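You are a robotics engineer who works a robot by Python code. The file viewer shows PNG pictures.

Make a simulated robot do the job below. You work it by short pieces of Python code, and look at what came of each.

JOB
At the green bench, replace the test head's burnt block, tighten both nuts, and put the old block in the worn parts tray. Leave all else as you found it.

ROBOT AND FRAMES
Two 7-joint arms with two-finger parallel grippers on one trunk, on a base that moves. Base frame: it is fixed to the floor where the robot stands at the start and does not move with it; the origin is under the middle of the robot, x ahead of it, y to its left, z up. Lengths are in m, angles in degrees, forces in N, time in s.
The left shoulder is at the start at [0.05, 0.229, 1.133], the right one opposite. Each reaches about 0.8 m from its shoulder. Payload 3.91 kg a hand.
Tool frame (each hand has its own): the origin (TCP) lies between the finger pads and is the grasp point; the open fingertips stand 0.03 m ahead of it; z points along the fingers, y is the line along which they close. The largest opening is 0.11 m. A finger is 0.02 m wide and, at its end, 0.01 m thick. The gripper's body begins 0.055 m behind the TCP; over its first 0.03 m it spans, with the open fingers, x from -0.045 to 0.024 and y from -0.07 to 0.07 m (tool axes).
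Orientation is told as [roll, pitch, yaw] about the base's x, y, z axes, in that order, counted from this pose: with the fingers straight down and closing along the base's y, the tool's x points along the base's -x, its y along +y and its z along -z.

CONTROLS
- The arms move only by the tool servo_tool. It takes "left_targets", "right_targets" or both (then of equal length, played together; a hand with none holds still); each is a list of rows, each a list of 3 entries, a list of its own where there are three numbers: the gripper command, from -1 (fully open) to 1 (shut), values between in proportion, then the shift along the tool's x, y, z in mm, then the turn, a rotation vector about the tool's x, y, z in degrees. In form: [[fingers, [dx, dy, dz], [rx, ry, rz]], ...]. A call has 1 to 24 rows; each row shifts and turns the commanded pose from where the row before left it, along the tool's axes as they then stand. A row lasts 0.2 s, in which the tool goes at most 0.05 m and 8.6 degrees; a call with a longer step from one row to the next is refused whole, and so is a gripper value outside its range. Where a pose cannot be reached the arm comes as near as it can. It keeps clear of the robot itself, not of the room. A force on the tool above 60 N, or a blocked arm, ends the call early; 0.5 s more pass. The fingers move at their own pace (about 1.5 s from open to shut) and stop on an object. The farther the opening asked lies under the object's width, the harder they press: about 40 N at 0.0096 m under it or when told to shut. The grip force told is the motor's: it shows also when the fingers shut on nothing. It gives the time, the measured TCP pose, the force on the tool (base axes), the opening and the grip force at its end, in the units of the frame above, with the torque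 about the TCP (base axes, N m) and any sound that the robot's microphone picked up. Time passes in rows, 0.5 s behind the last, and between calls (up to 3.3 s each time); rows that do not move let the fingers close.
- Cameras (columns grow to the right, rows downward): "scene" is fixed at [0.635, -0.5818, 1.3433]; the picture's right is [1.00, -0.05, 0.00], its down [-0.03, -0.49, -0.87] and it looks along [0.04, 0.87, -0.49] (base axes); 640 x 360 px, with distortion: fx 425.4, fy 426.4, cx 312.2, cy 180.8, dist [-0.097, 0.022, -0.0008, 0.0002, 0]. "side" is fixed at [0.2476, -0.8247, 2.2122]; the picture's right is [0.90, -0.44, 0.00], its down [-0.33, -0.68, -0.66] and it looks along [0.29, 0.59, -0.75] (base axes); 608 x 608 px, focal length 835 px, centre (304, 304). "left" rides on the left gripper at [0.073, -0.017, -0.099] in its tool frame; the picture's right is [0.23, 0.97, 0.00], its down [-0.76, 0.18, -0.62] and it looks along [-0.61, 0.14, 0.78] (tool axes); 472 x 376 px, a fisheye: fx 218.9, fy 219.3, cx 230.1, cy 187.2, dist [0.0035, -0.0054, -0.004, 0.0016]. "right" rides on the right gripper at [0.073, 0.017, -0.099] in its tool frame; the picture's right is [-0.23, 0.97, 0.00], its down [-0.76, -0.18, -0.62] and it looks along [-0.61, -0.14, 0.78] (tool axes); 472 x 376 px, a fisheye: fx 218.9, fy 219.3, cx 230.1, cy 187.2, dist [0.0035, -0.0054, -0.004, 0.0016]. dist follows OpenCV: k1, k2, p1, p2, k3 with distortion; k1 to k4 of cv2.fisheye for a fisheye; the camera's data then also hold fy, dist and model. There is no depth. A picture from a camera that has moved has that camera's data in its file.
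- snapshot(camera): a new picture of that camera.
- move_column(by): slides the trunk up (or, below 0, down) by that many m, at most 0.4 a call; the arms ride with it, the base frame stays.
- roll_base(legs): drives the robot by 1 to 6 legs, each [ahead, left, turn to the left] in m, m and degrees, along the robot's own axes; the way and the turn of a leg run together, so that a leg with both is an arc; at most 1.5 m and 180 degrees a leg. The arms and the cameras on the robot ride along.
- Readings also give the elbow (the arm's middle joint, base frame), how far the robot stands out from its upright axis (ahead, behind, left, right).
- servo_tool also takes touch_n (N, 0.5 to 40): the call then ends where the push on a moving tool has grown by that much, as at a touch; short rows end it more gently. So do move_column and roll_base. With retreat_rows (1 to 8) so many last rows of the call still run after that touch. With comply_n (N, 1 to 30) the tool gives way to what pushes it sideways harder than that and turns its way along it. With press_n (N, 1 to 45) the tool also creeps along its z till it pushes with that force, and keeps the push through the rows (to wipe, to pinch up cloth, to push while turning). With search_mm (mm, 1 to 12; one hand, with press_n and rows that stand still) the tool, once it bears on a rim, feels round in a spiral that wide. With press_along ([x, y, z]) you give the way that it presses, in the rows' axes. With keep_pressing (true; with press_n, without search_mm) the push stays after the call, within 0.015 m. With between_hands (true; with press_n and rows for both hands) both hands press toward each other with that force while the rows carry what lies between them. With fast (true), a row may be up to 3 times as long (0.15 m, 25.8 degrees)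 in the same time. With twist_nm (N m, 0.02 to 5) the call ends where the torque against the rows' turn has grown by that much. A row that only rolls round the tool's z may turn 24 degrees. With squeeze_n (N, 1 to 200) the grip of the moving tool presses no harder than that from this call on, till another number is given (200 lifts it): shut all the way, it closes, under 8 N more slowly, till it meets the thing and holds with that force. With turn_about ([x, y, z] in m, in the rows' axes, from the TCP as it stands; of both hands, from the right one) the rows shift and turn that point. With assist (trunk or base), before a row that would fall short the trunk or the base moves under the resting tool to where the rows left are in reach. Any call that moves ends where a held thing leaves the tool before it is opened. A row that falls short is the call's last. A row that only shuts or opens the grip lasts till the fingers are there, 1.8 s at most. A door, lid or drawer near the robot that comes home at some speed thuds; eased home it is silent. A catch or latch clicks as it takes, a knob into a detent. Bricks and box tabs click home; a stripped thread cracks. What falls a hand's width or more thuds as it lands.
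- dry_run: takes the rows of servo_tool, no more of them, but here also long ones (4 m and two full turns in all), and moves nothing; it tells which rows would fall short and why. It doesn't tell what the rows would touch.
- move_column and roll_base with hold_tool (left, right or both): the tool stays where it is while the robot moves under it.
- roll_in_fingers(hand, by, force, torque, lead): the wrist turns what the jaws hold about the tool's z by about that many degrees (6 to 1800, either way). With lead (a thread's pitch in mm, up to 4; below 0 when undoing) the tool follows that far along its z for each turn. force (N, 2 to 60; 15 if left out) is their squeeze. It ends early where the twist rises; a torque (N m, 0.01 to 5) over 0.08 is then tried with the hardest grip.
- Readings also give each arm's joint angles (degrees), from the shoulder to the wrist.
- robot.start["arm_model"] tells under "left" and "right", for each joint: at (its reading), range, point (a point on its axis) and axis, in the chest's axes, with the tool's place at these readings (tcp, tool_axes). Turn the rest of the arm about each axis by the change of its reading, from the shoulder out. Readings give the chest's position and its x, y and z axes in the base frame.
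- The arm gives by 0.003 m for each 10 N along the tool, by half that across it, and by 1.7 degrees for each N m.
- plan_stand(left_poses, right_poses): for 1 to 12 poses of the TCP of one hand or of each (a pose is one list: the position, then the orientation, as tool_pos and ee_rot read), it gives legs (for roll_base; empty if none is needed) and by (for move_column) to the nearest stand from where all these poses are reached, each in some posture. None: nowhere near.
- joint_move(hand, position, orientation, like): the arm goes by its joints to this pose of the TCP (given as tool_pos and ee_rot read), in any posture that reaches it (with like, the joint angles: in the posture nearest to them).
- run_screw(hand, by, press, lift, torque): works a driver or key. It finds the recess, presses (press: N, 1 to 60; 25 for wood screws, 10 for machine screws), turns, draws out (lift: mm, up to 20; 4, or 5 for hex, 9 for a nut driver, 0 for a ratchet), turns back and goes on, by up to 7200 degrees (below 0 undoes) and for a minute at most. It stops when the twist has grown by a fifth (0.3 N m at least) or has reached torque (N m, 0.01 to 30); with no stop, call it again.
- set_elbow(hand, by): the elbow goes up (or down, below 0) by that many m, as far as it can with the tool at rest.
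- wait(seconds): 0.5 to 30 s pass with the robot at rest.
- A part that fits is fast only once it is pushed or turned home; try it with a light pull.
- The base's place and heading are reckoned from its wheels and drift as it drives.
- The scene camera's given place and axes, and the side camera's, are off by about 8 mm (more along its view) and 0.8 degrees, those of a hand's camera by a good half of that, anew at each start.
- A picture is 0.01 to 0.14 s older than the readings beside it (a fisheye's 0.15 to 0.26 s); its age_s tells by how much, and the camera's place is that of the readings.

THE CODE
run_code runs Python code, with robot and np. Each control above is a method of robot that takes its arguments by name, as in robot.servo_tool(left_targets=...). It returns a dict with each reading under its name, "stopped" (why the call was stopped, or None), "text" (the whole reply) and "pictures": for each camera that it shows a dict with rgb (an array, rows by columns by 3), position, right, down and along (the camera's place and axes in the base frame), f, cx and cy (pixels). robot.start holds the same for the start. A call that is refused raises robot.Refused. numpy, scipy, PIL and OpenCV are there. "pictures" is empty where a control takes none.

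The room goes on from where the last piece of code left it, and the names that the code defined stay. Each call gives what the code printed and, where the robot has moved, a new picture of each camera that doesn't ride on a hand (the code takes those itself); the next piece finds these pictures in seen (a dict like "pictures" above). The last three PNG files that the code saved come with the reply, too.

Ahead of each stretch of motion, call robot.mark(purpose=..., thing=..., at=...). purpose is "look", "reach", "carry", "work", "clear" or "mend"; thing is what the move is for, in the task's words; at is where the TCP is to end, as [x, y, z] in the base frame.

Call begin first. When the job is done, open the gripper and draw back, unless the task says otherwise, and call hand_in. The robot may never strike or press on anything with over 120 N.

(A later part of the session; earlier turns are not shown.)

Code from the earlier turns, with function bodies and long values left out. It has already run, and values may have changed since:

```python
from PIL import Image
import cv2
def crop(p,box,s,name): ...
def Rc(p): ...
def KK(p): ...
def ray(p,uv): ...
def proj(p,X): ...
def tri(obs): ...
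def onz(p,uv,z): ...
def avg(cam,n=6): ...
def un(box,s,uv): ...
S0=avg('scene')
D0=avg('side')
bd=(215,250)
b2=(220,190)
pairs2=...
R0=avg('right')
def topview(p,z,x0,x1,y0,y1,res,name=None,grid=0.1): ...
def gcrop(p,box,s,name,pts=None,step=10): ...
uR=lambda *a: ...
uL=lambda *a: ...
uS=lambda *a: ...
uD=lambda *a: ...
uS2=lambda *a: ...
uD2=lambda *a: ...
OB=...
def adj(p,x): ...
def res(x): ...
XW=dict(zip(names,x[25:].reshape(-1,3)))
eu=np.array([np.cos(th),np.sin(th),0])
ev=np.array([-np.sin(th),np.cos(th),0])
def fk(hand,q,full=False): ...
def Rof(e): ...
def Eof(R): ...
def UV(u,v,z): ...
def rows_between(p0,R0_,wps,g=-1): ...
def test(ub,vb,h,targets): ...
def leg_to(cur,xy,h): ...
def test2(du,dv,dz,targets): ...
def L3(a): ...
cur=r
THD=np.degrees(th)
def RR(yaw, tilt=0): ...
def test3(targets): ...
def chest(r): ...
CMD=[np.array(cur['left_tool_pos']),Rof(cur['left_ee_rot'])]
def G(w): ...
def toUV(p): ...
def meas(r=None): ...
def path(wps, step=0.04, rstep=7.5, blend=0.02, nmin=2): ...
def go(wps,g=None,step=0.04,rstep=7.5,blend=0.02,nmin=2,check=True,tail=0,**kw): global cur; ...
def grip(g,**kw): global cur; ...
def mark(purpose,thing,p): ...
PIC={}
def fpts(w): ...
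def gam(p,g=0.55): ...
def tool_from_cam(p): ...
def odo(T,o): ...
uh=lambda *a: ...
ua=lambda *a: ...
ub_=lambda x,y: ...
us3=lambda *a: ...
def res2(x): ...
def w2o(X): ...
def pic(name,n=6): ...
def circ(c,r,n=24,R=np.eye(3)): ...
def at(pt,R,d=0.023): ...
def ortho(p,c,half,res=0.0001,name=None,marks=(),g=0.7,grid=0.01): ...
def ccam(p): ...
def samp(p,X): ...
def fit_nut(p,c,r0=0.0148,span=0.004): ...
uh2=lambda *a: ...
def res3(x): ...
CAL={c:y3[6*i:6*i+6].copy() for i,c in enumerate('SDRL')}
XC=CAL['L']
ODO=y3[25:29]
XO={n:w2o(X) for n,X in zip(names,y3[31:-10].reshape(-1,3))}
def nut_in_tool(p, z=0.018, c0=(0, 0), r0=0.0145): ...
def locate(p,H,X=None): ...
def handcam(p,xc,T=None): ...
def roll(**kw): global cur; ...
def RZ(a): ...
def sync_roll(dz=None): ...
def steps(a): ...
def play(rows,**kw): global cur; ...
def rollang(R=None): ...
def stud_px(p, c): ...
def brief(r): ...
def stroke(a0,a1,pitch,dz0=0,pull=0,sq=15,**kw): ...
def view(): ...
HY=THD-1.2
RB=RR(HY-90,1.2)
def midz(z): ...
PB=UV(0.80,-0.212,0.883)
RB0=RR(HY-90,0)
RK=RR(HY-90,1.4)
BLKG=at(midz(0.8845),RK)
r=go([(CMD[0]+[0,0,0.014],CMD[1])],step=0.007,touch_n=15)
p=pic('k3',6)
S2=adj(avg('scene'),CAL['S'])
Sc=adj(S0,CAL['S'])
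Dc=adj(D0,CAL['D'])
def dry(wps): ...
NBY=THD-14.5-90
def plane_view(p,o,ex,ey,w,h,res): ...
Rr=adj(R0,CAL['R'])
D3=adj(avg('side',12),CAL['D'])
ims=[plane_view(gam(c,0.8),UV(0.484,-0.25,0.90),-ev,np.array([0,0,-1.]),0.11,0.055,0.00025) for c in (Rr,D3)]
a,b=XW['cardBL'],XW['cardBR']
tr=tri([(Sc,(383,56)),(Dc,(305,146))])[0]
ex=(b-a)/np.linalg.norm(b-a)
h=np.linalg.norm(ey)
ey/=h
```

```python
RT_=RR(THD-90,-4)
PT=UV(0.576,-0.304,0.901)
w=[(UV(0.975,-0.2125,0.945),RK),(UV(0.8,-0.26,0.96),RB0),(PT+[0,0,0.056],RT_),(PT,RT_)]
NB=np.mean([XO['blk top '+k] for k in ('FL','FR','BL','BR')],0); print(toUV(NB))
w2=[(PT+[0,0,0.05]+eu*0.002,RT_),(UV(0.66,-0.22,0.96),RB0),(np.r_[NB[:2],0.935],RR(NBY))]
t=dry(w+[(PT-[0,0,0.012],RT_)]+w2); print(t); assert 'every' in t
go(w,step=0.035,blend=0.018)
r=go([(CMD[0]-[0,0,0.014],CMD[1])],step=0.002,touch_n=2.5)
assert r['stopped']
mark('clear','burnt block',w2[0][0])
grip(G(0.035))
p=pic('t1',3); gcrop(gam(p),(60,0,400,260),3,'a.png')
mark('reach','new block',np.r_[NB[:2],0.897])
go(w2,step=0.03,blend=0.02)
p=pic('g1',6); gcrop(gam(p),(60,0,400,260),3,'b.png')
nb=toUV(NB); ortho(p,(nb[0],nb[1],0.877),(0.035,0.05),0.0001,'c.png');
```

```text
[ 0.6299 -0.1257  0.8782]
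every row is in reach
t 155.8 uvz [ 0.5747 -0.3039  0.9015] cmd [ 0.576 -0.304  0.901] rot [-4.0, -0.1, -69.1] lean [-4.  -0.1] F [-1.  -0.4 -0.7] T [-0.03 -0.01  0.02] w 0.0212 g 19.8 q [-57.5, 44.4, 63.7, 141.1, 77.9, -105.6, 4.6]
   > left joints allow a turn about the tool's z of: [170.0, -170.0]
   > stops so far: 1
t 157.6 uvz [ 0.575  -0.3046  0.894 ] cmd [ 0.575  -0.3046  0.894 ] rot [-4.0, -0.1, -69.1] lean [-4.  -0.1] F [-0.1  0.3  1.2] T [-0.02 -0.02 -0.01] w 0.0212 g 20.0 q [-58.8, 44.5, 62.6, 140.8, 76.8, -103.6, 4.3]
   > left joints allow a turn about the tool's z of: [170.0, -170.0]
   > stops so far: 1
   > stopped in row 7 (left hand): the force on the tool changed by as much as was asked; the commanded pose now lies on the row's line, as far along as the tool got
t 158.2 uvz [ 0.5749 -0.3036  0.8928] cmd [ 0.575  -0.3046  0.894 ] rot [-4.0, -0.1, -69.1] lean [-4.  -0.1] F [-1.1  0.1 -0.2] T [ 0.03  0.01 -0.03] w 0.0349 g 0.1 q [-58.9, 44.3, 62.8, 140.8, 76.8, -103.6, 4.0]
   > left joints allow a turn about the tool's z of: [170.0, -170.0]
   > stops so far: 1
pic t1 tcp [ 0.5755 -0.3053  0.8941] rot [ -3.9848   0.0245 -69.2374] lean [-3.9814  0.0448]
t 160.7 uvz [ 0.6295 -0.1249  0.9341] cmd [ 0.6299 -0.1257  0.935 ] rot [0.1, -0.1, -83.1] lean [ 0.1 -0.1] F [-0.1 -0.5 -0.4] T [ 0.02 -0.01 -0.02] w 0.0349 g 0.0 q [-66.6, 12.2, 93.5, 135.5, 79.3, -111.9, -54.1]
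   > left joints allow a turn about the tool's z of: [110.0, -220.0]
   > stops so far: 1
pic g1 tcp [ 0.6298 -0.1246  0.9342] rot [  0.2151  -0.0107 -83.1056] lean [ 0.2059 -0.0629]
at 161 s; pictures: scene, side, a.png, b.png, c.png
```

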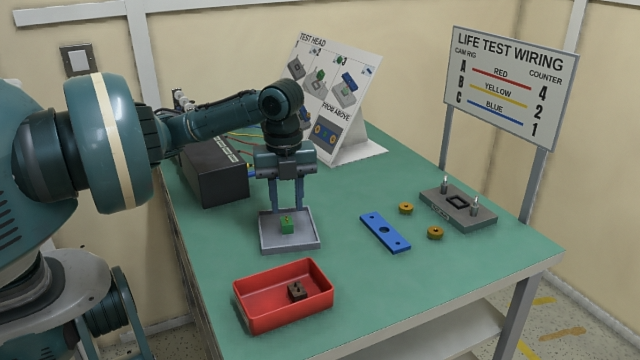

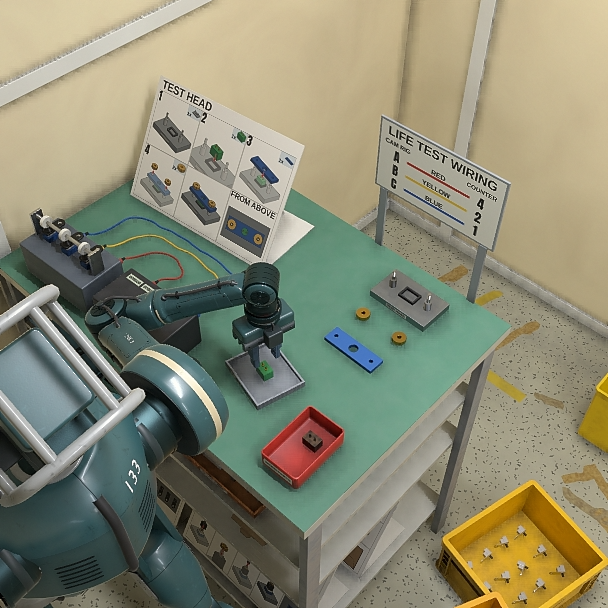

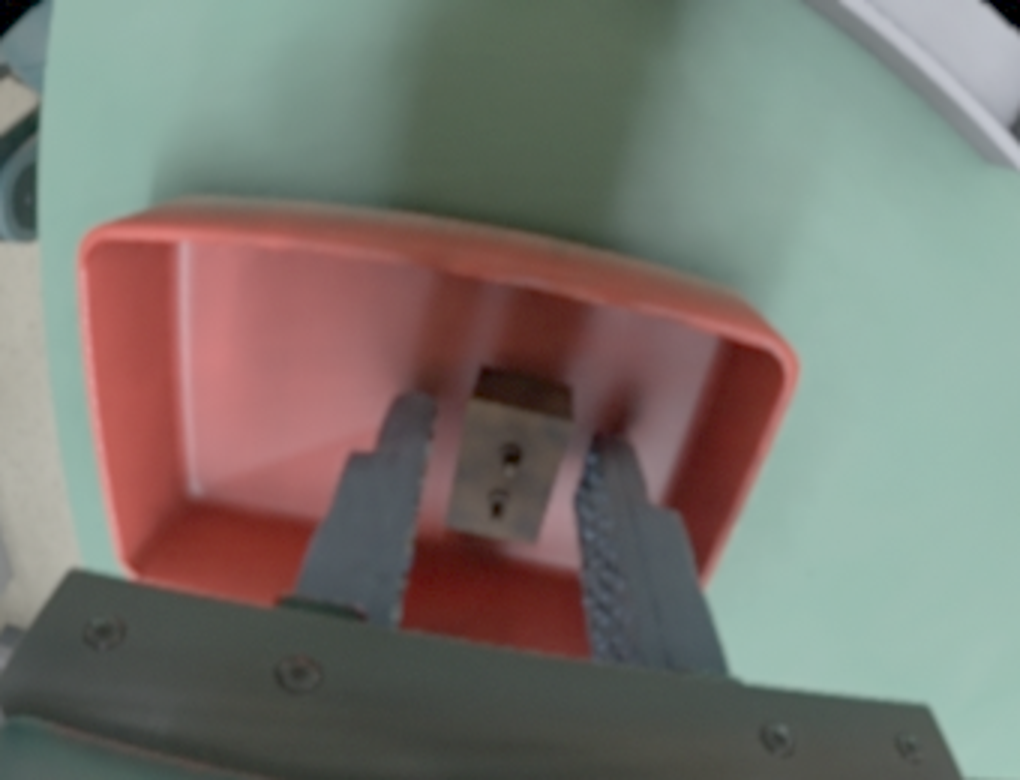

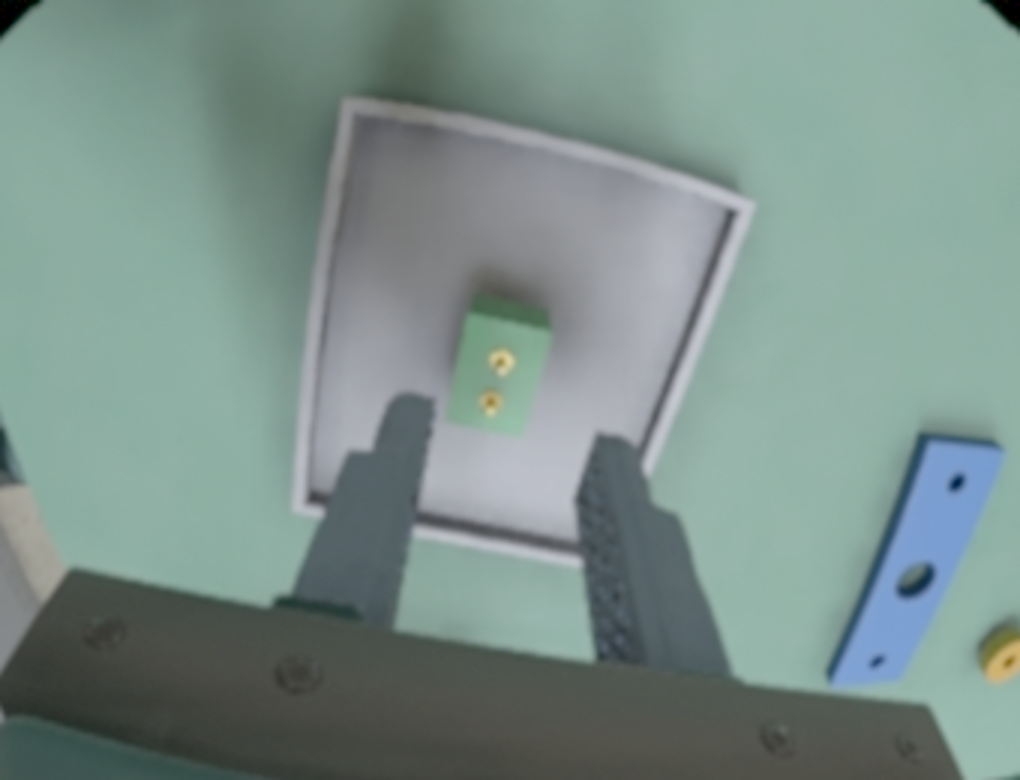

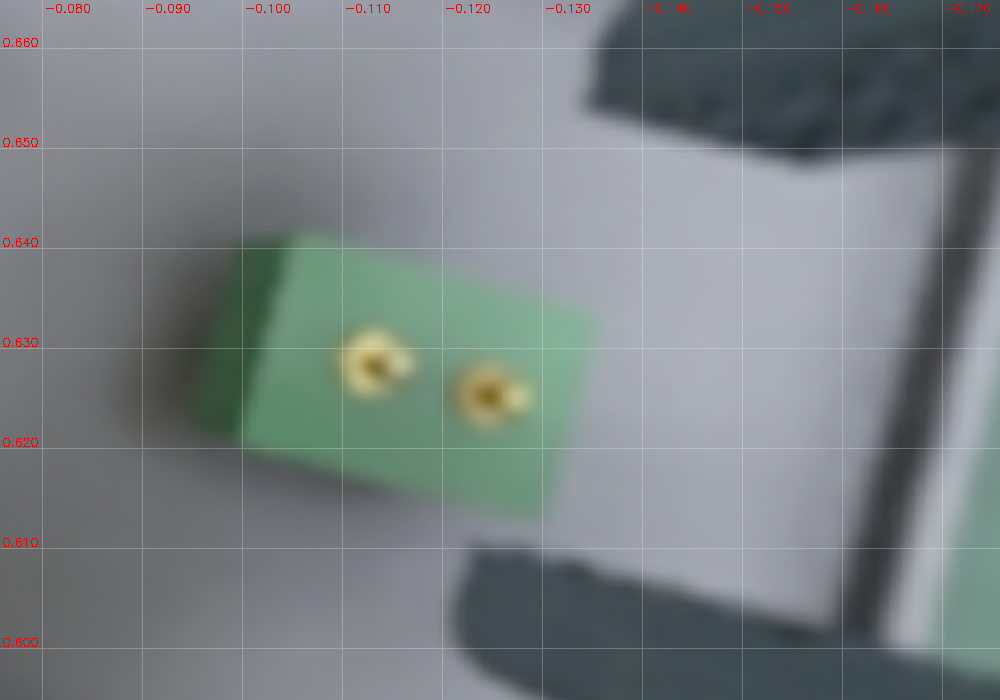

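```python
print('elbow',toUV(cur['left_elbow']))
c,Rch=chest(cur); print([toUV(c+Rch@q) for q in fk('left',cur['left_joint angles'],True)[2]])
p=PIC['g1']; S3=adj(avg('scene'),CAL['S'])
cor={'BL':(0.6420,-0.1055),'BR':(0.6330,-0.1362),'FR':(0.6120,-0.1302),'FL':(0.6200,-0.0997)}
pw=handcam(p,XC,odo((p['tp'],p['tR']),ODO))
for k,(u,v) in cor.items():
    X,e=tri([(pw,proj(p,UV(u,v,0.877))[0]),(S3,OB['blk top '+k]['S']),(Dc,OB['blk top '+k]['D'])]); print(k,toUV(w2o(X)),e)
print(np.degrees(np.arctan2(0.0085,0.0306)),np.degrees(np.arctan2(0.0059,0.0215)))
fp=np.array([[sx*0.0093,sy*(0.0185+t),0.03] for sx in (1,-1) for sy in (1,-1) for t in (0,0.009)])
gcrop(gam(S3),(245,175,335,260),11,'c.png',proj(S3,pw['tp']+fp@pw['tR'].T))
ortho(p,(0.625,-0.12,0.8655),(0.085,0.095),0.0002,'b.png',[(*toUV(XO[k])[:2],0.001) for k in ('greyFL','greyFR','greyBL','greyBR')]);
```

```text
elbow [0.4339 0.0807 1.0167]
[array([ 0.3084, -0.2094,  1.1326]), array([ 0.3725, -0.204 ,  1.1326]), array([ 0.3851, -0.1192,  1.0965]), array([0.4342, 0.0769, 1.0151]), array([0.5073, 0.0202, 1.0476]), array([ 0.6286, -0.1249,  1.1241]), array([ 0.6286, -0.125 ,  1.0691])]
BL [ 0.6449 -0.1087  0.8737] [0.0033, 0.0017, 0.0028]
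BR [ 0.6366 -0.1396  0.8742] [0.0039, 0.0017, 0.0023]
FR [ 0.6153 -0.1339  0.8743] [0.0043, 0.0015, 0.0029]
FL [ 0.6235 -0.1032  0.8746] [0.0045, 0.0021, 0.0034]
15.52411099675426 15.34527721166997
at 161 s; pictures: c.png, b.png
```

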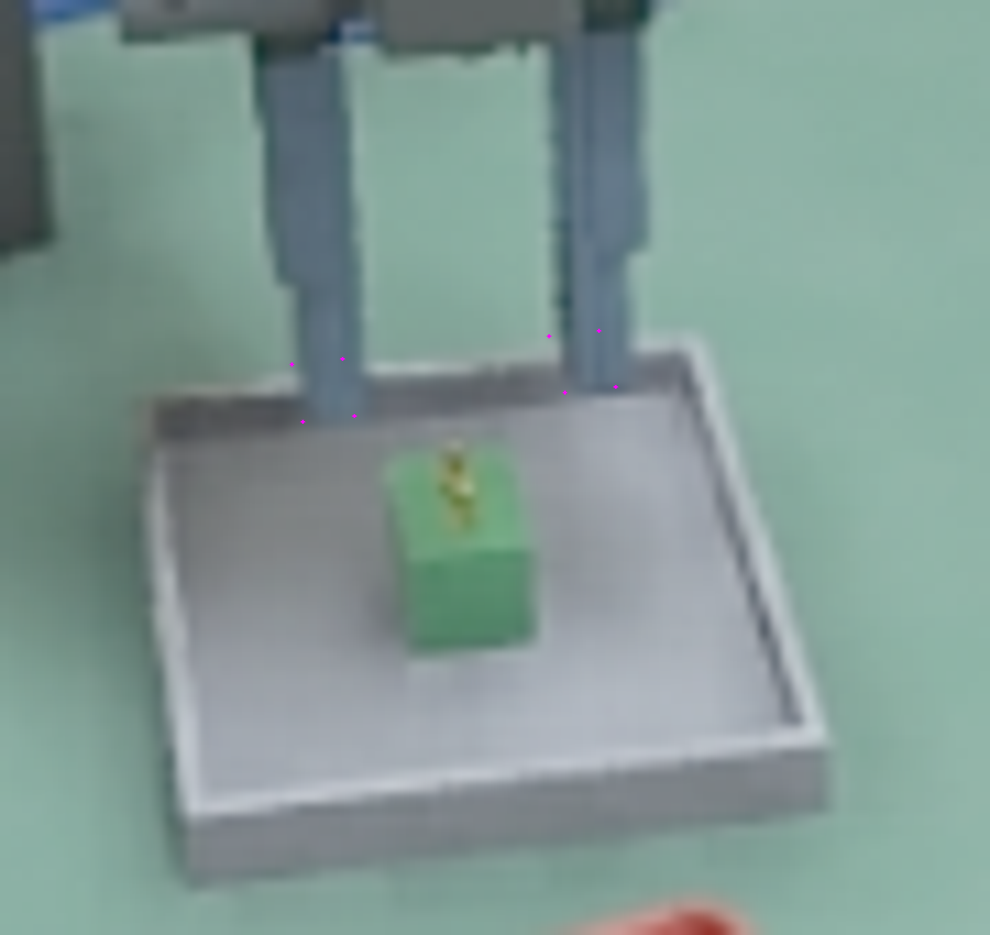

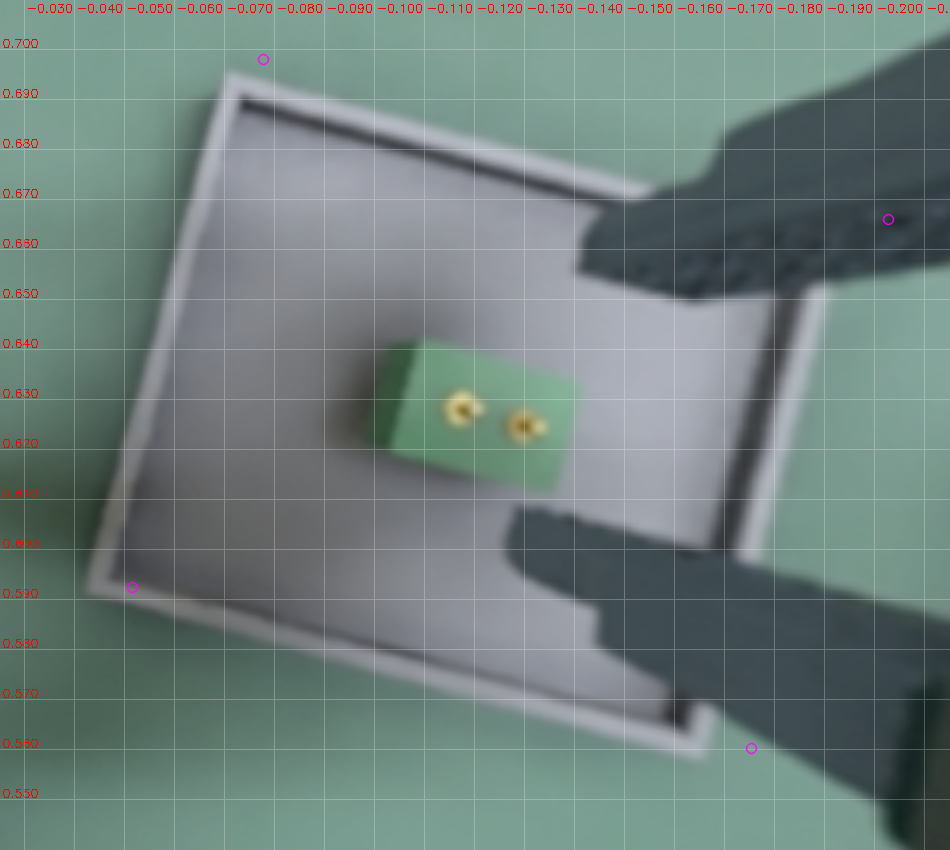

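```python
RG=RR(THD-15.4-90); off=CMD[0]-(PIC['g1']['tp']+meas()[0])/2; print(toUV(off))
PG=UV(0.6268,-0.1187,0.894)+off*[1,1,0]
go([(PG+[0,0,0.014],RG)],step=0.015); print('elbow',toUV(cur['left_elbow']))
def tool_ortho(p,z,name=None,half=(0.035,0.025),res=0.0001,c=(0,0),g=0.7,marks=()):
    q=handcam(p,XC,(np.zeros(3),Rof([0,0,THD]))); return ortho(q,(c[0],c[1],-z),half,res,name,g=g,marks=marks)
p=pic('g2',6)
Image.fromarray(np.hstack([tool_ortho(PIC['k2'],0.0195,g=0.5),tool_ortho(p,0.0335)])).save('a.png')
```

```text
[ 0.0003 -0.001   0.0009]
t 161.7 uvz [ 0.6279 -0.1202  0.9063] cmd [ 0.6271 -0.1197  0.908 ] rot [0.2, 0.0, -84.2] lean [ 0.2 -0.1] F [ 0.2 -1.1  0.2] T [ 0.05 -0.03  0.  ] w 0.0349 g 0.0 q [-65.5, 8.8, 88.5, 135.2, 74.0, -108.4, -58.3]
   > left joints allow a turn about the tool's z of: [110.0, -230.0]
   > stops so far: 1
elbow [0.4171 0.0785 1.0077]
pic g2 tcp [ 0.6271 -0.1205  0.9068] rot [  0.126   -0.0474 -83.9713] lean [ 0.1095 -0.0784]
at 162 s; pictures: scene, side, a.png
```

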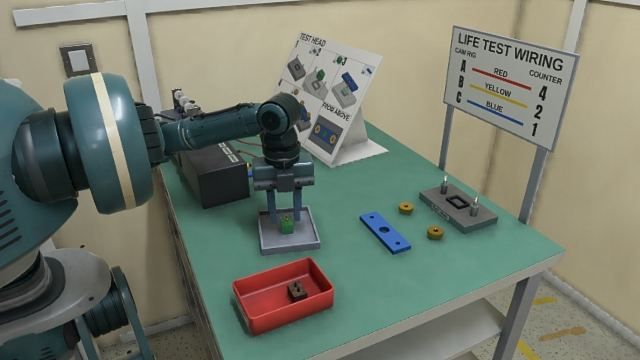

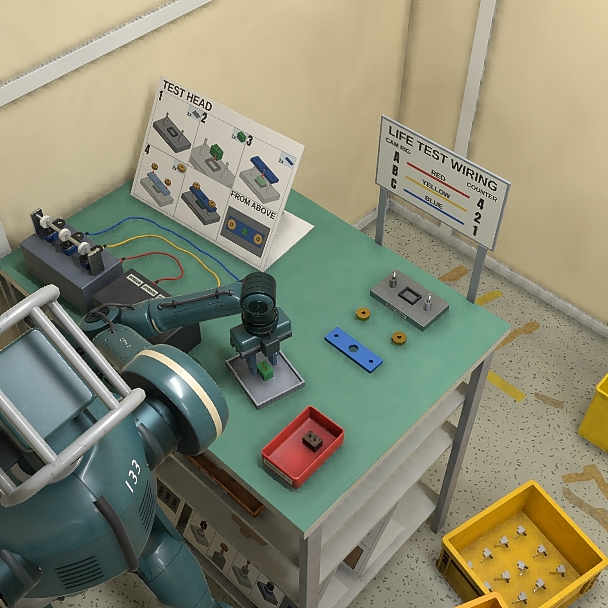

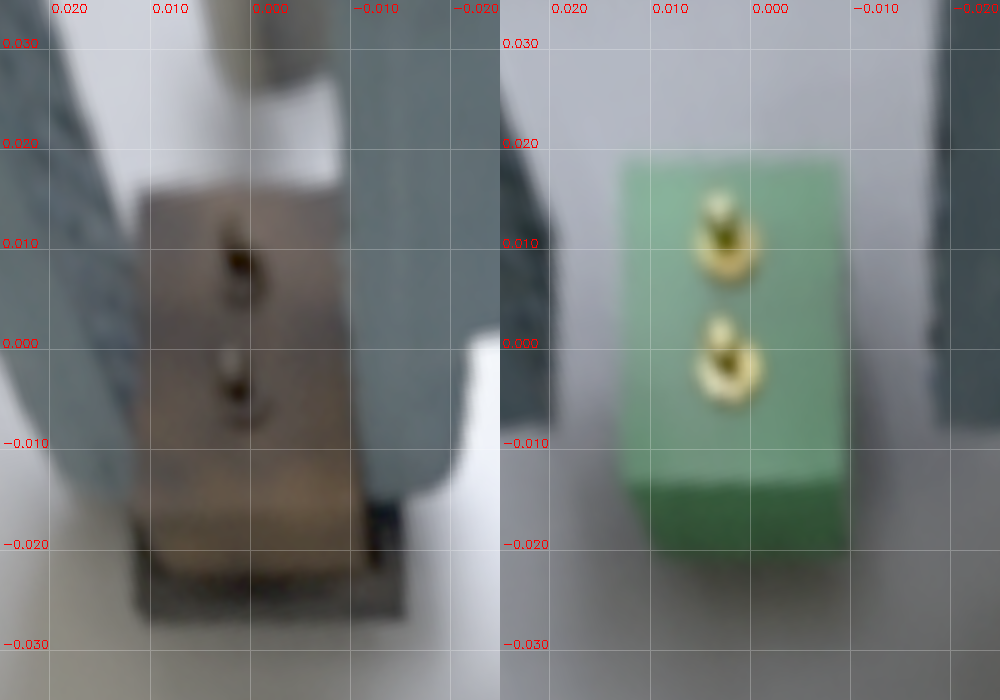

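```python
go([(CMD[0]+CMD[1]@np.array([-0.0016,0.0015,0.0122]),RG)],step=0.012); print('elbow',toUV(cur['left_elbow']))
grip(1,squeeze_n=20)
p=pic('g3',6)
Image.fromarray(np.hstack([tool_ortho(PIC['k3'],0.0195,g=0.5),tool_ortho(p,0.0195)])).save('a.png')
w=[(CMD[0]+[0,0,0.03]+eu*0.004,RG),(UV(0.69,-0.18,0.945),RB0),(UV(0.93,-0.2125,0.95),RK),(BLKG[0]+[0,0,0.03],RK),(BLKG[0]+[0,0,0.014],RK)]
print(dry(w))
```

```text
t 162.6 uvz [ 0.6264 -0.12    0.8944] cmd [ 0.6281 -0.1217  0.8958] rot [0.2, -0.1, -84.2] lean [ 0.2 -0.1] F [-0.2  0.1 -0.3] T [0.   0.   0.02] w 0.0349 g 0.1 q [-64.9, 8.3, 86.0, 134.9, 71.8, -107.0, -58.7]
   > left joints allow a turn about the tool's z of: [110.0, -230.0]
   > stops so far: 1
elbow [0.4143 0.0758 1.0022]
t 163.8 uvz [ 0.6264 -0.1201  0.8944] cmd [ 0.6281 -0.1217  0.8958] rot [0.2, -0.1, -84.2] lean [ 0.2 -0.1] F [ 0.4 -0.1  0.1] T [ 0.01 -0.04  0.02] w 0.0212 g 17.5 q [-64.8, 8.3, 86.1, 134.9, 71.8, -107.0, -58.7]
   > left joints allow a turn about the tool's z of: [110.0, -230.0]
   > stops so far: 1
pic g3 tcp [ 0.627  -0.121   0.8948] rot [  0.1389  -0.0283 -84.0529] lean [ 0.1267 -0.0636]
every row is in reach
at 164 s; pictures: scene, side, a.png
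```

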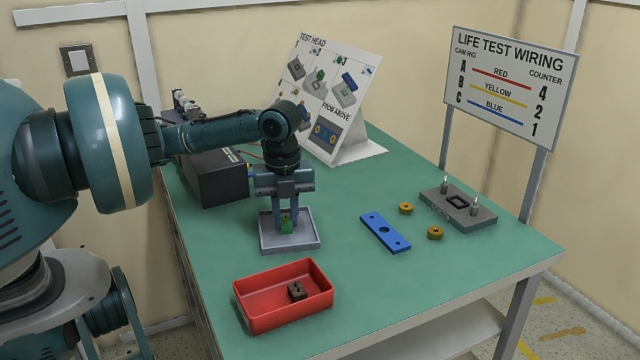

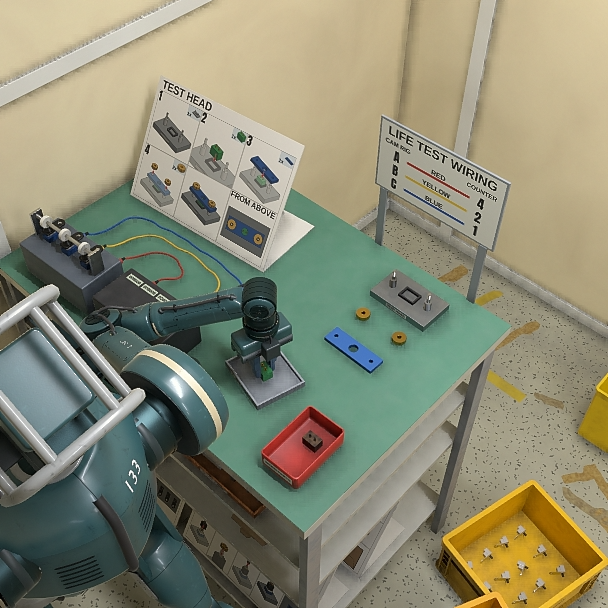

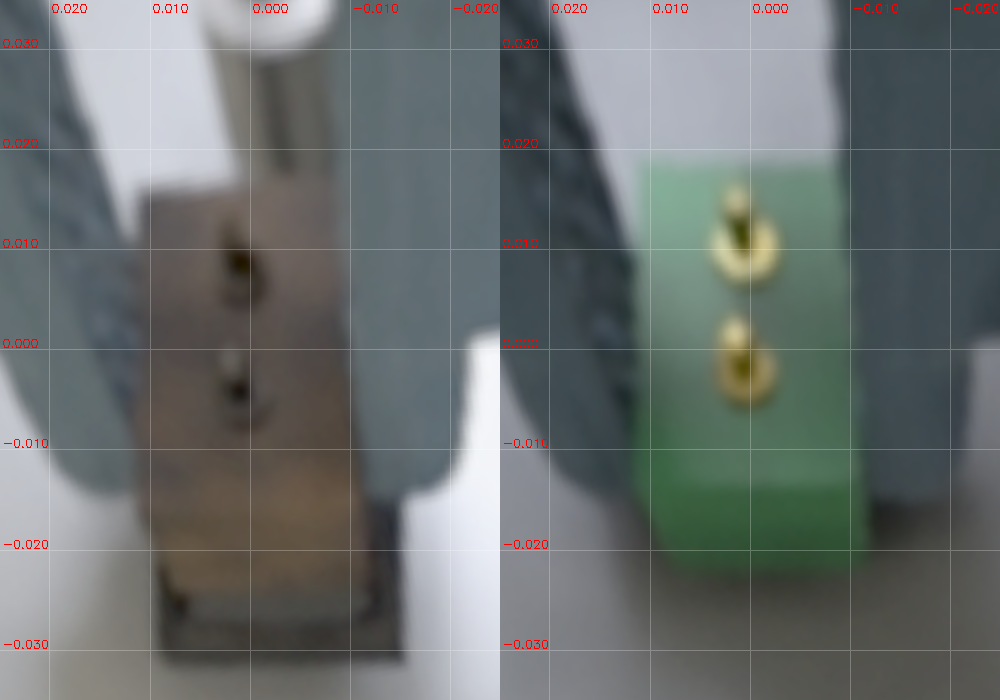

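```python
BN=BLKG[0]+RK@np.array([0.002,0,0])
mark('carry','new block',BN)
w=[(CMD[0]+[0,0,0.03]+eu*0.004,RG),(UV(0.69,-0.18,0.945),RB0),(UV(0.93,-0.211,0.95),RK),(BN+[0,0,0.032],RK),(BN+[0,0,0.012],RK)]
go(w,step=0.03,blend=0.02)
p=pic('g4',6)
Image.fromarray(np.hstack([tool_ortho(PIC['k2'],0.0345,g=0.5,c=(-0.015,0),half=(0.045,0.025)),tool_ortho(PIC['k3'],0.0485,g=0.5,c=(-0.015,0),half=(0.045,0.025)),tool_ortho(p,0.0465,g=0.5,c=(-0.015,0),half=(0.045,0.025))])).save('a.png')
S2=adj(avg('scene'),CAL['S']); gcrop(gam(S2),(425,165,495,225),14,'c.png');
```

```text
t 167.4 uvz [ 0.9849 -0.2102  0.9173] cmd [ 0.9839 -0.2105  0.9195] rot [1.2, 0.0, -70.0] lean [ 1.2 -0. ] F [ 0.4  0.6 -0.9] T [ 0.02  0.02 -0.02] w 0.0212 g 17.3 q [-45.1, 83.5, 58.5, 21.0, 75.7, -89.2, -80.1]
   > left joints allow a turn about the tool's z of: [90.0, -250.0]
   > stops so far: 1
pic g4 tcp [ 0.9827 -0.2097  0.9185] rot [  1.2807   0.1354 -69.8866] lean [1.2826 0.1143]
at 167 s; pictures: scene, side, a.png, c.png
```

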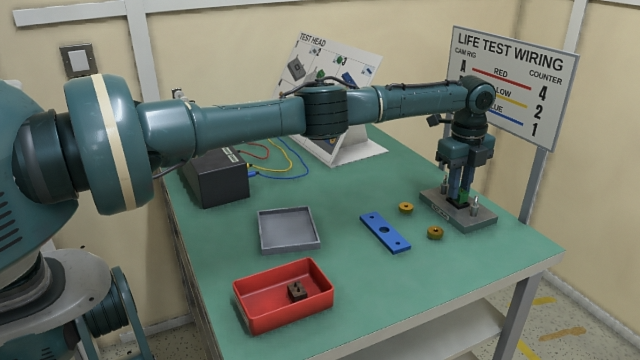

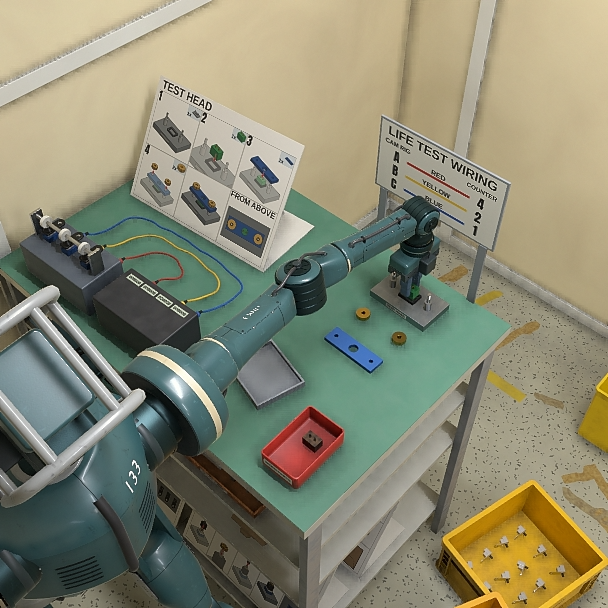

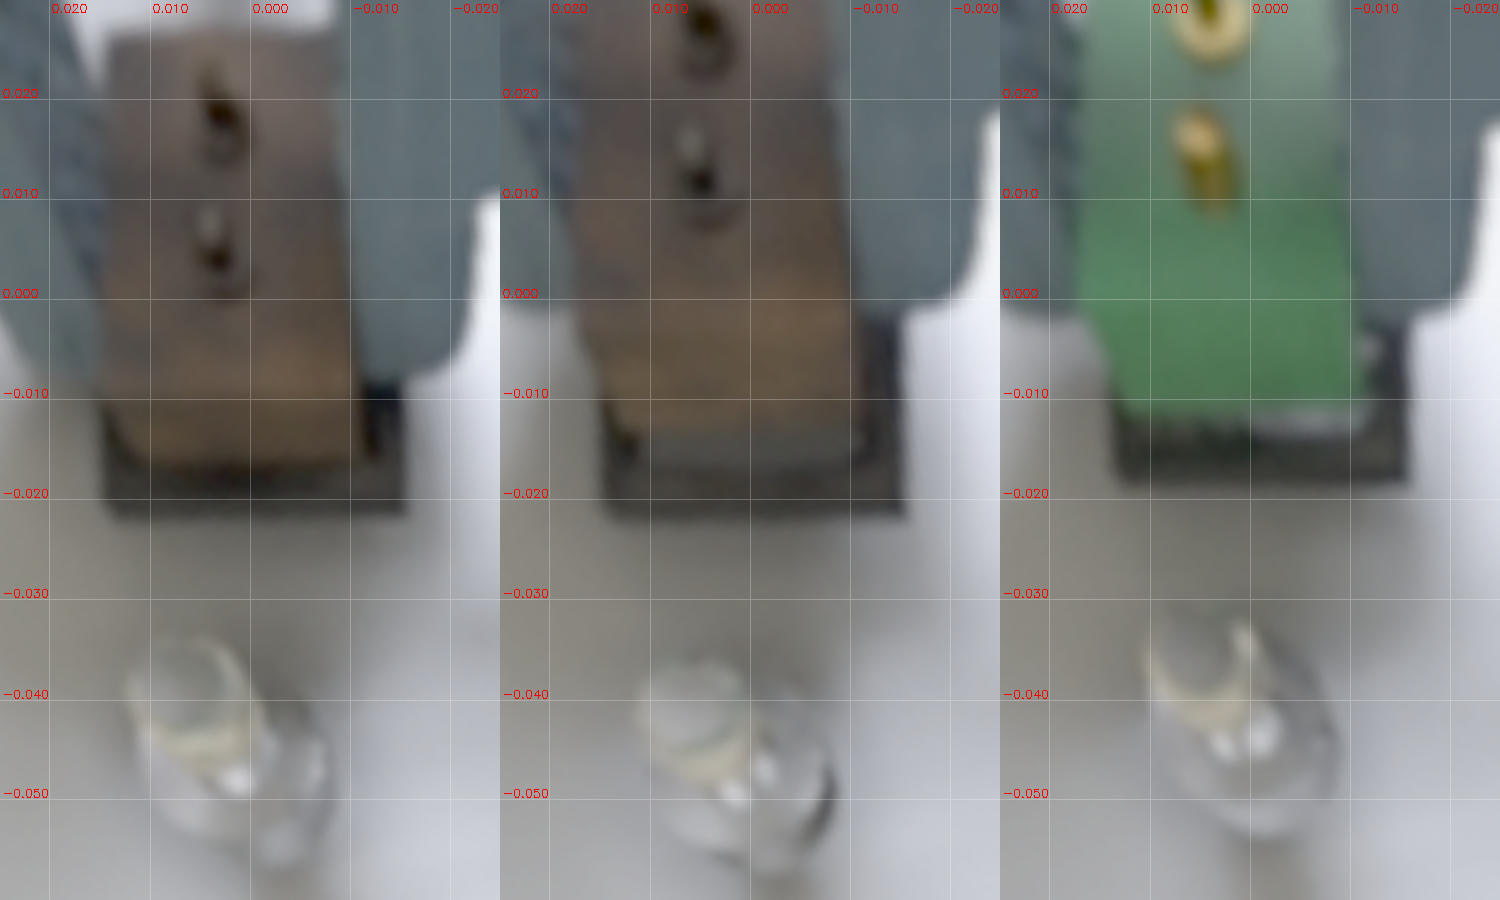

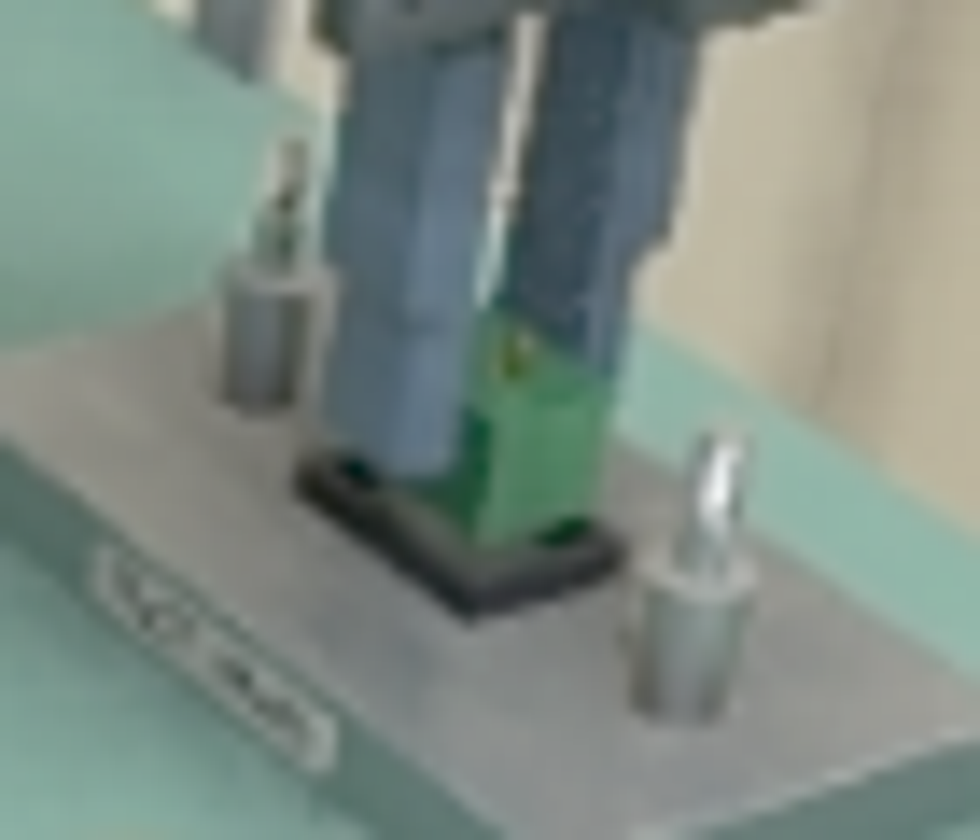

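```python
R_=RK@RZ(0.3); P_=CMD[0]+RK@np.array([-0.0006,-0.0005,0])
r=go([(P_-[0,0,0.003],R_),(P_-[0,0,0.016],R_)],step=0.002,blend=0.002,touch_n=5)
p=pic('g5',6)
Image.fromarray(np.hstack([tool_ortho(PIC['k2'],0.0345,g=0.5,c=(-0.005,0),half=(0.045,0.025)),tool_ortho(p,0.0345,g=0.5,c=(-0.005,0),half=(0.045,0.025))])).save('a.png')
S2=adj(avg('scene'),CAL['S']); gcrop(gam(S2),(425,165,495,225),14,'c.png');
```

```text
t 169.5 uvz [ 0.9827 -0.2103  0.909 ] cmd [ 0.9827 -0.2103  0.909 ] rot [1.0, -0.1, -70.4] lean [ 1.  -0.1] F [-0.6 -0.1  2.7] T [-0.03  0.04  0.02] w 0.0212 g 17.5 q [-42.3, 83.8, 51.2, 19.8, 80.0, -87.7, -80.9]
   > left joints allow a turn about the tool's z of: [90.0, -250.0]
   > stops so far: 1
   > stopped in row 8 (left hand): the force on the tool changed by as much as was asked; the commanded pose now lies on the row's line, as far along as the tool got
pic g5 tcp [ 0.9827 -0.211   0.9097] rot [  1.0466  -0.0216 -70.3538] lean [ 1.0456 -0.0473]
at 170 s; pictures: scene, side, a.png, c.png
```

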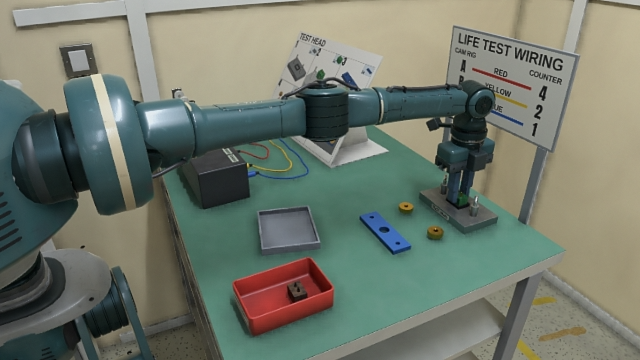

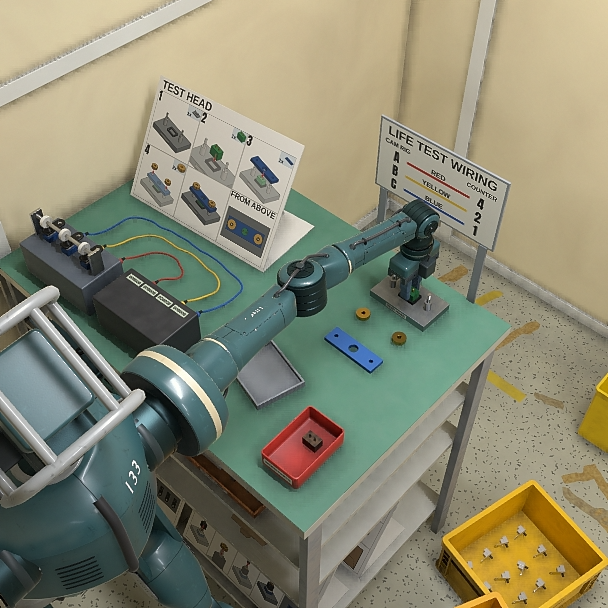

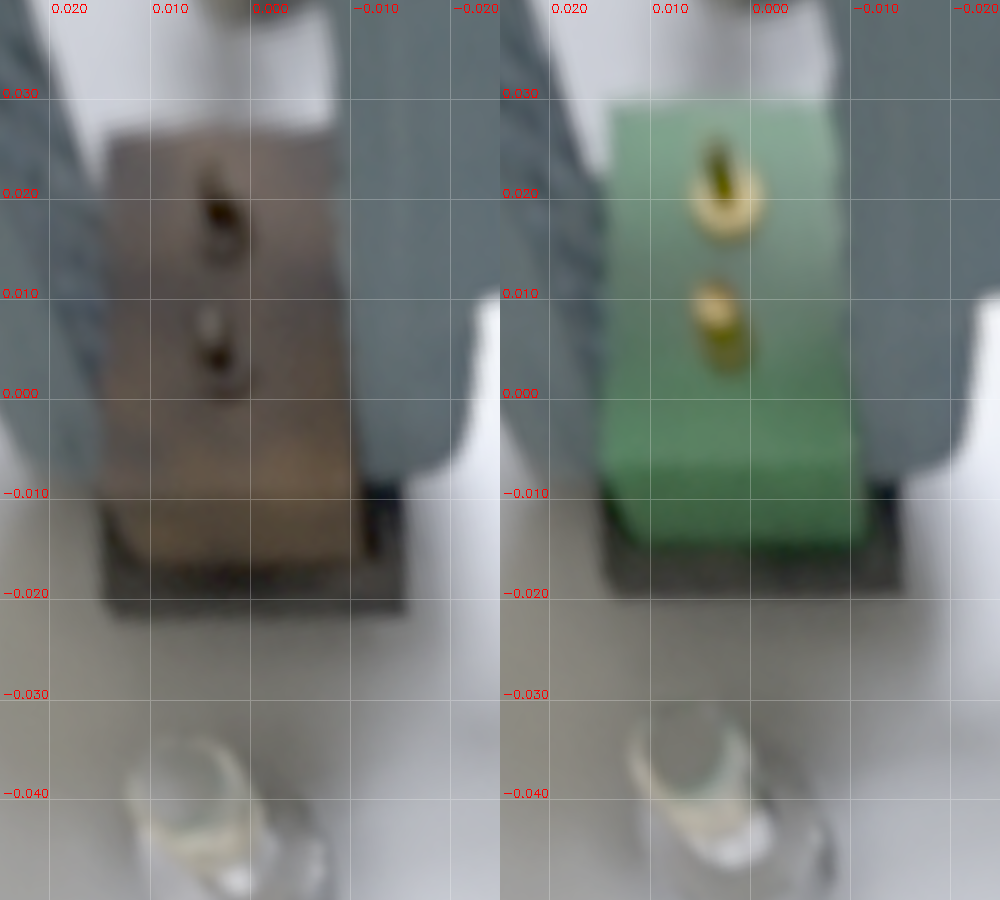

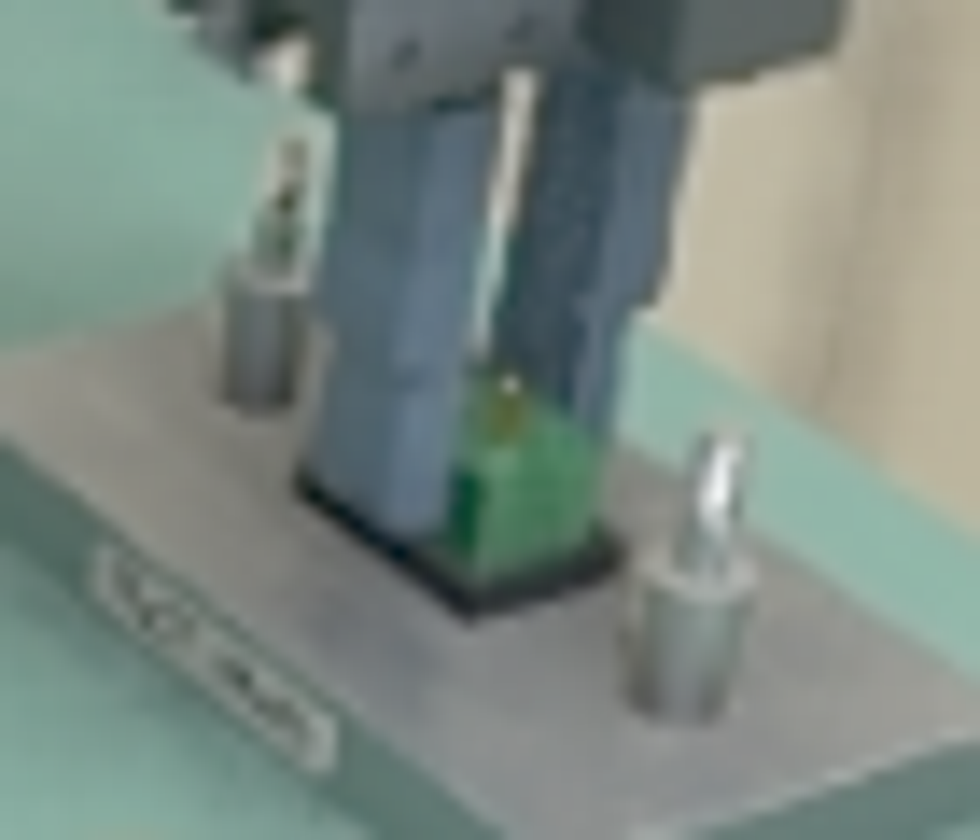

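```python
mark('work','new block',CMD[0]-[0,0,0.001])
z0=CMD[0].copy()
r=go([(CMD[0]-[0,0,0.002],CMD[1])],step=0.002)
mark('clear','new block',at(midz(0.927),RB)[0])
grip(G(0.036))
go([at(midz(0.927),RB)],step=0.025,g=G(0.052))
p=pic('g6',6)
Image.fromarray(np.vstack([ortho(q,(0.984,-0.213,0.889),(0.025,0.05),0.0001,g=0.5) for q in (PIC['k1'],p)])).save('a.png')
S2=adj(avg('scene'),CAL['S']); gcrop(S2,(395,130,515,245),9,'c.png');
```

```text
t 170.2 uvz [ 0.9828 -0.2102  0.909 ] cmd [ 0.9827 -0.2103  0.907 ] rot [1.0, -0.1, -70.4] lean [ 1.  -0.1] F [-2.8 -1.3  4.1] T [-0.08  0.19  0.01] w 0.0212 g 17.7 q [-41.6, 84.1, 49.6, 19.1, 81.1, -87.5, -81.2]
   > left joints allow a turn about the tool's z of: [90.0, -250.0]
   > stops so far: 1
t 171.7 uvz [ 0.9826 -0.2101  0.909 ] cmd [ 0.9827 -0.2103  0.907 ] rot [0.9, -0.2, -70.3] lean [ 0.9 -0.2] F [0.6 0.1 0.4] T [-0.01  0.01  0.01] w 0.036 g 0.0 q [-42.6, 83.6, 52.4, 20.1, 79.2, -88.0, -80.7]
   > left joints allow a turn about the tool's z of: [90.0, -250.0]
   > stops so far: 1
t 172.7 uvz [ 0.9852 -0.2121  0.95  ] cmd [ 0.9839 -0.2125  0.95  ] rot [1.5, 0.1, -70.4] lean [1.5 0.1] F [-0.4 -0.5 -0.4] T [-0.01  0.    0.  ] w 0.0522 g 0.2 q [-45.7, 84.5, 71.5, 21.8, 64.2, -94.1, -80.6]
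   > left joints allow a turn about the tool's z of: [90.0, -250.0]
   > stops so far: 1
pic g6 tcp [ 0.9846 -0.2126  0.9513] rot [  1.6225   0.2153 -70.2886] lean [1.6269 0.1771]
at 173 s; pictures: scene, side, a.png, c.png
```

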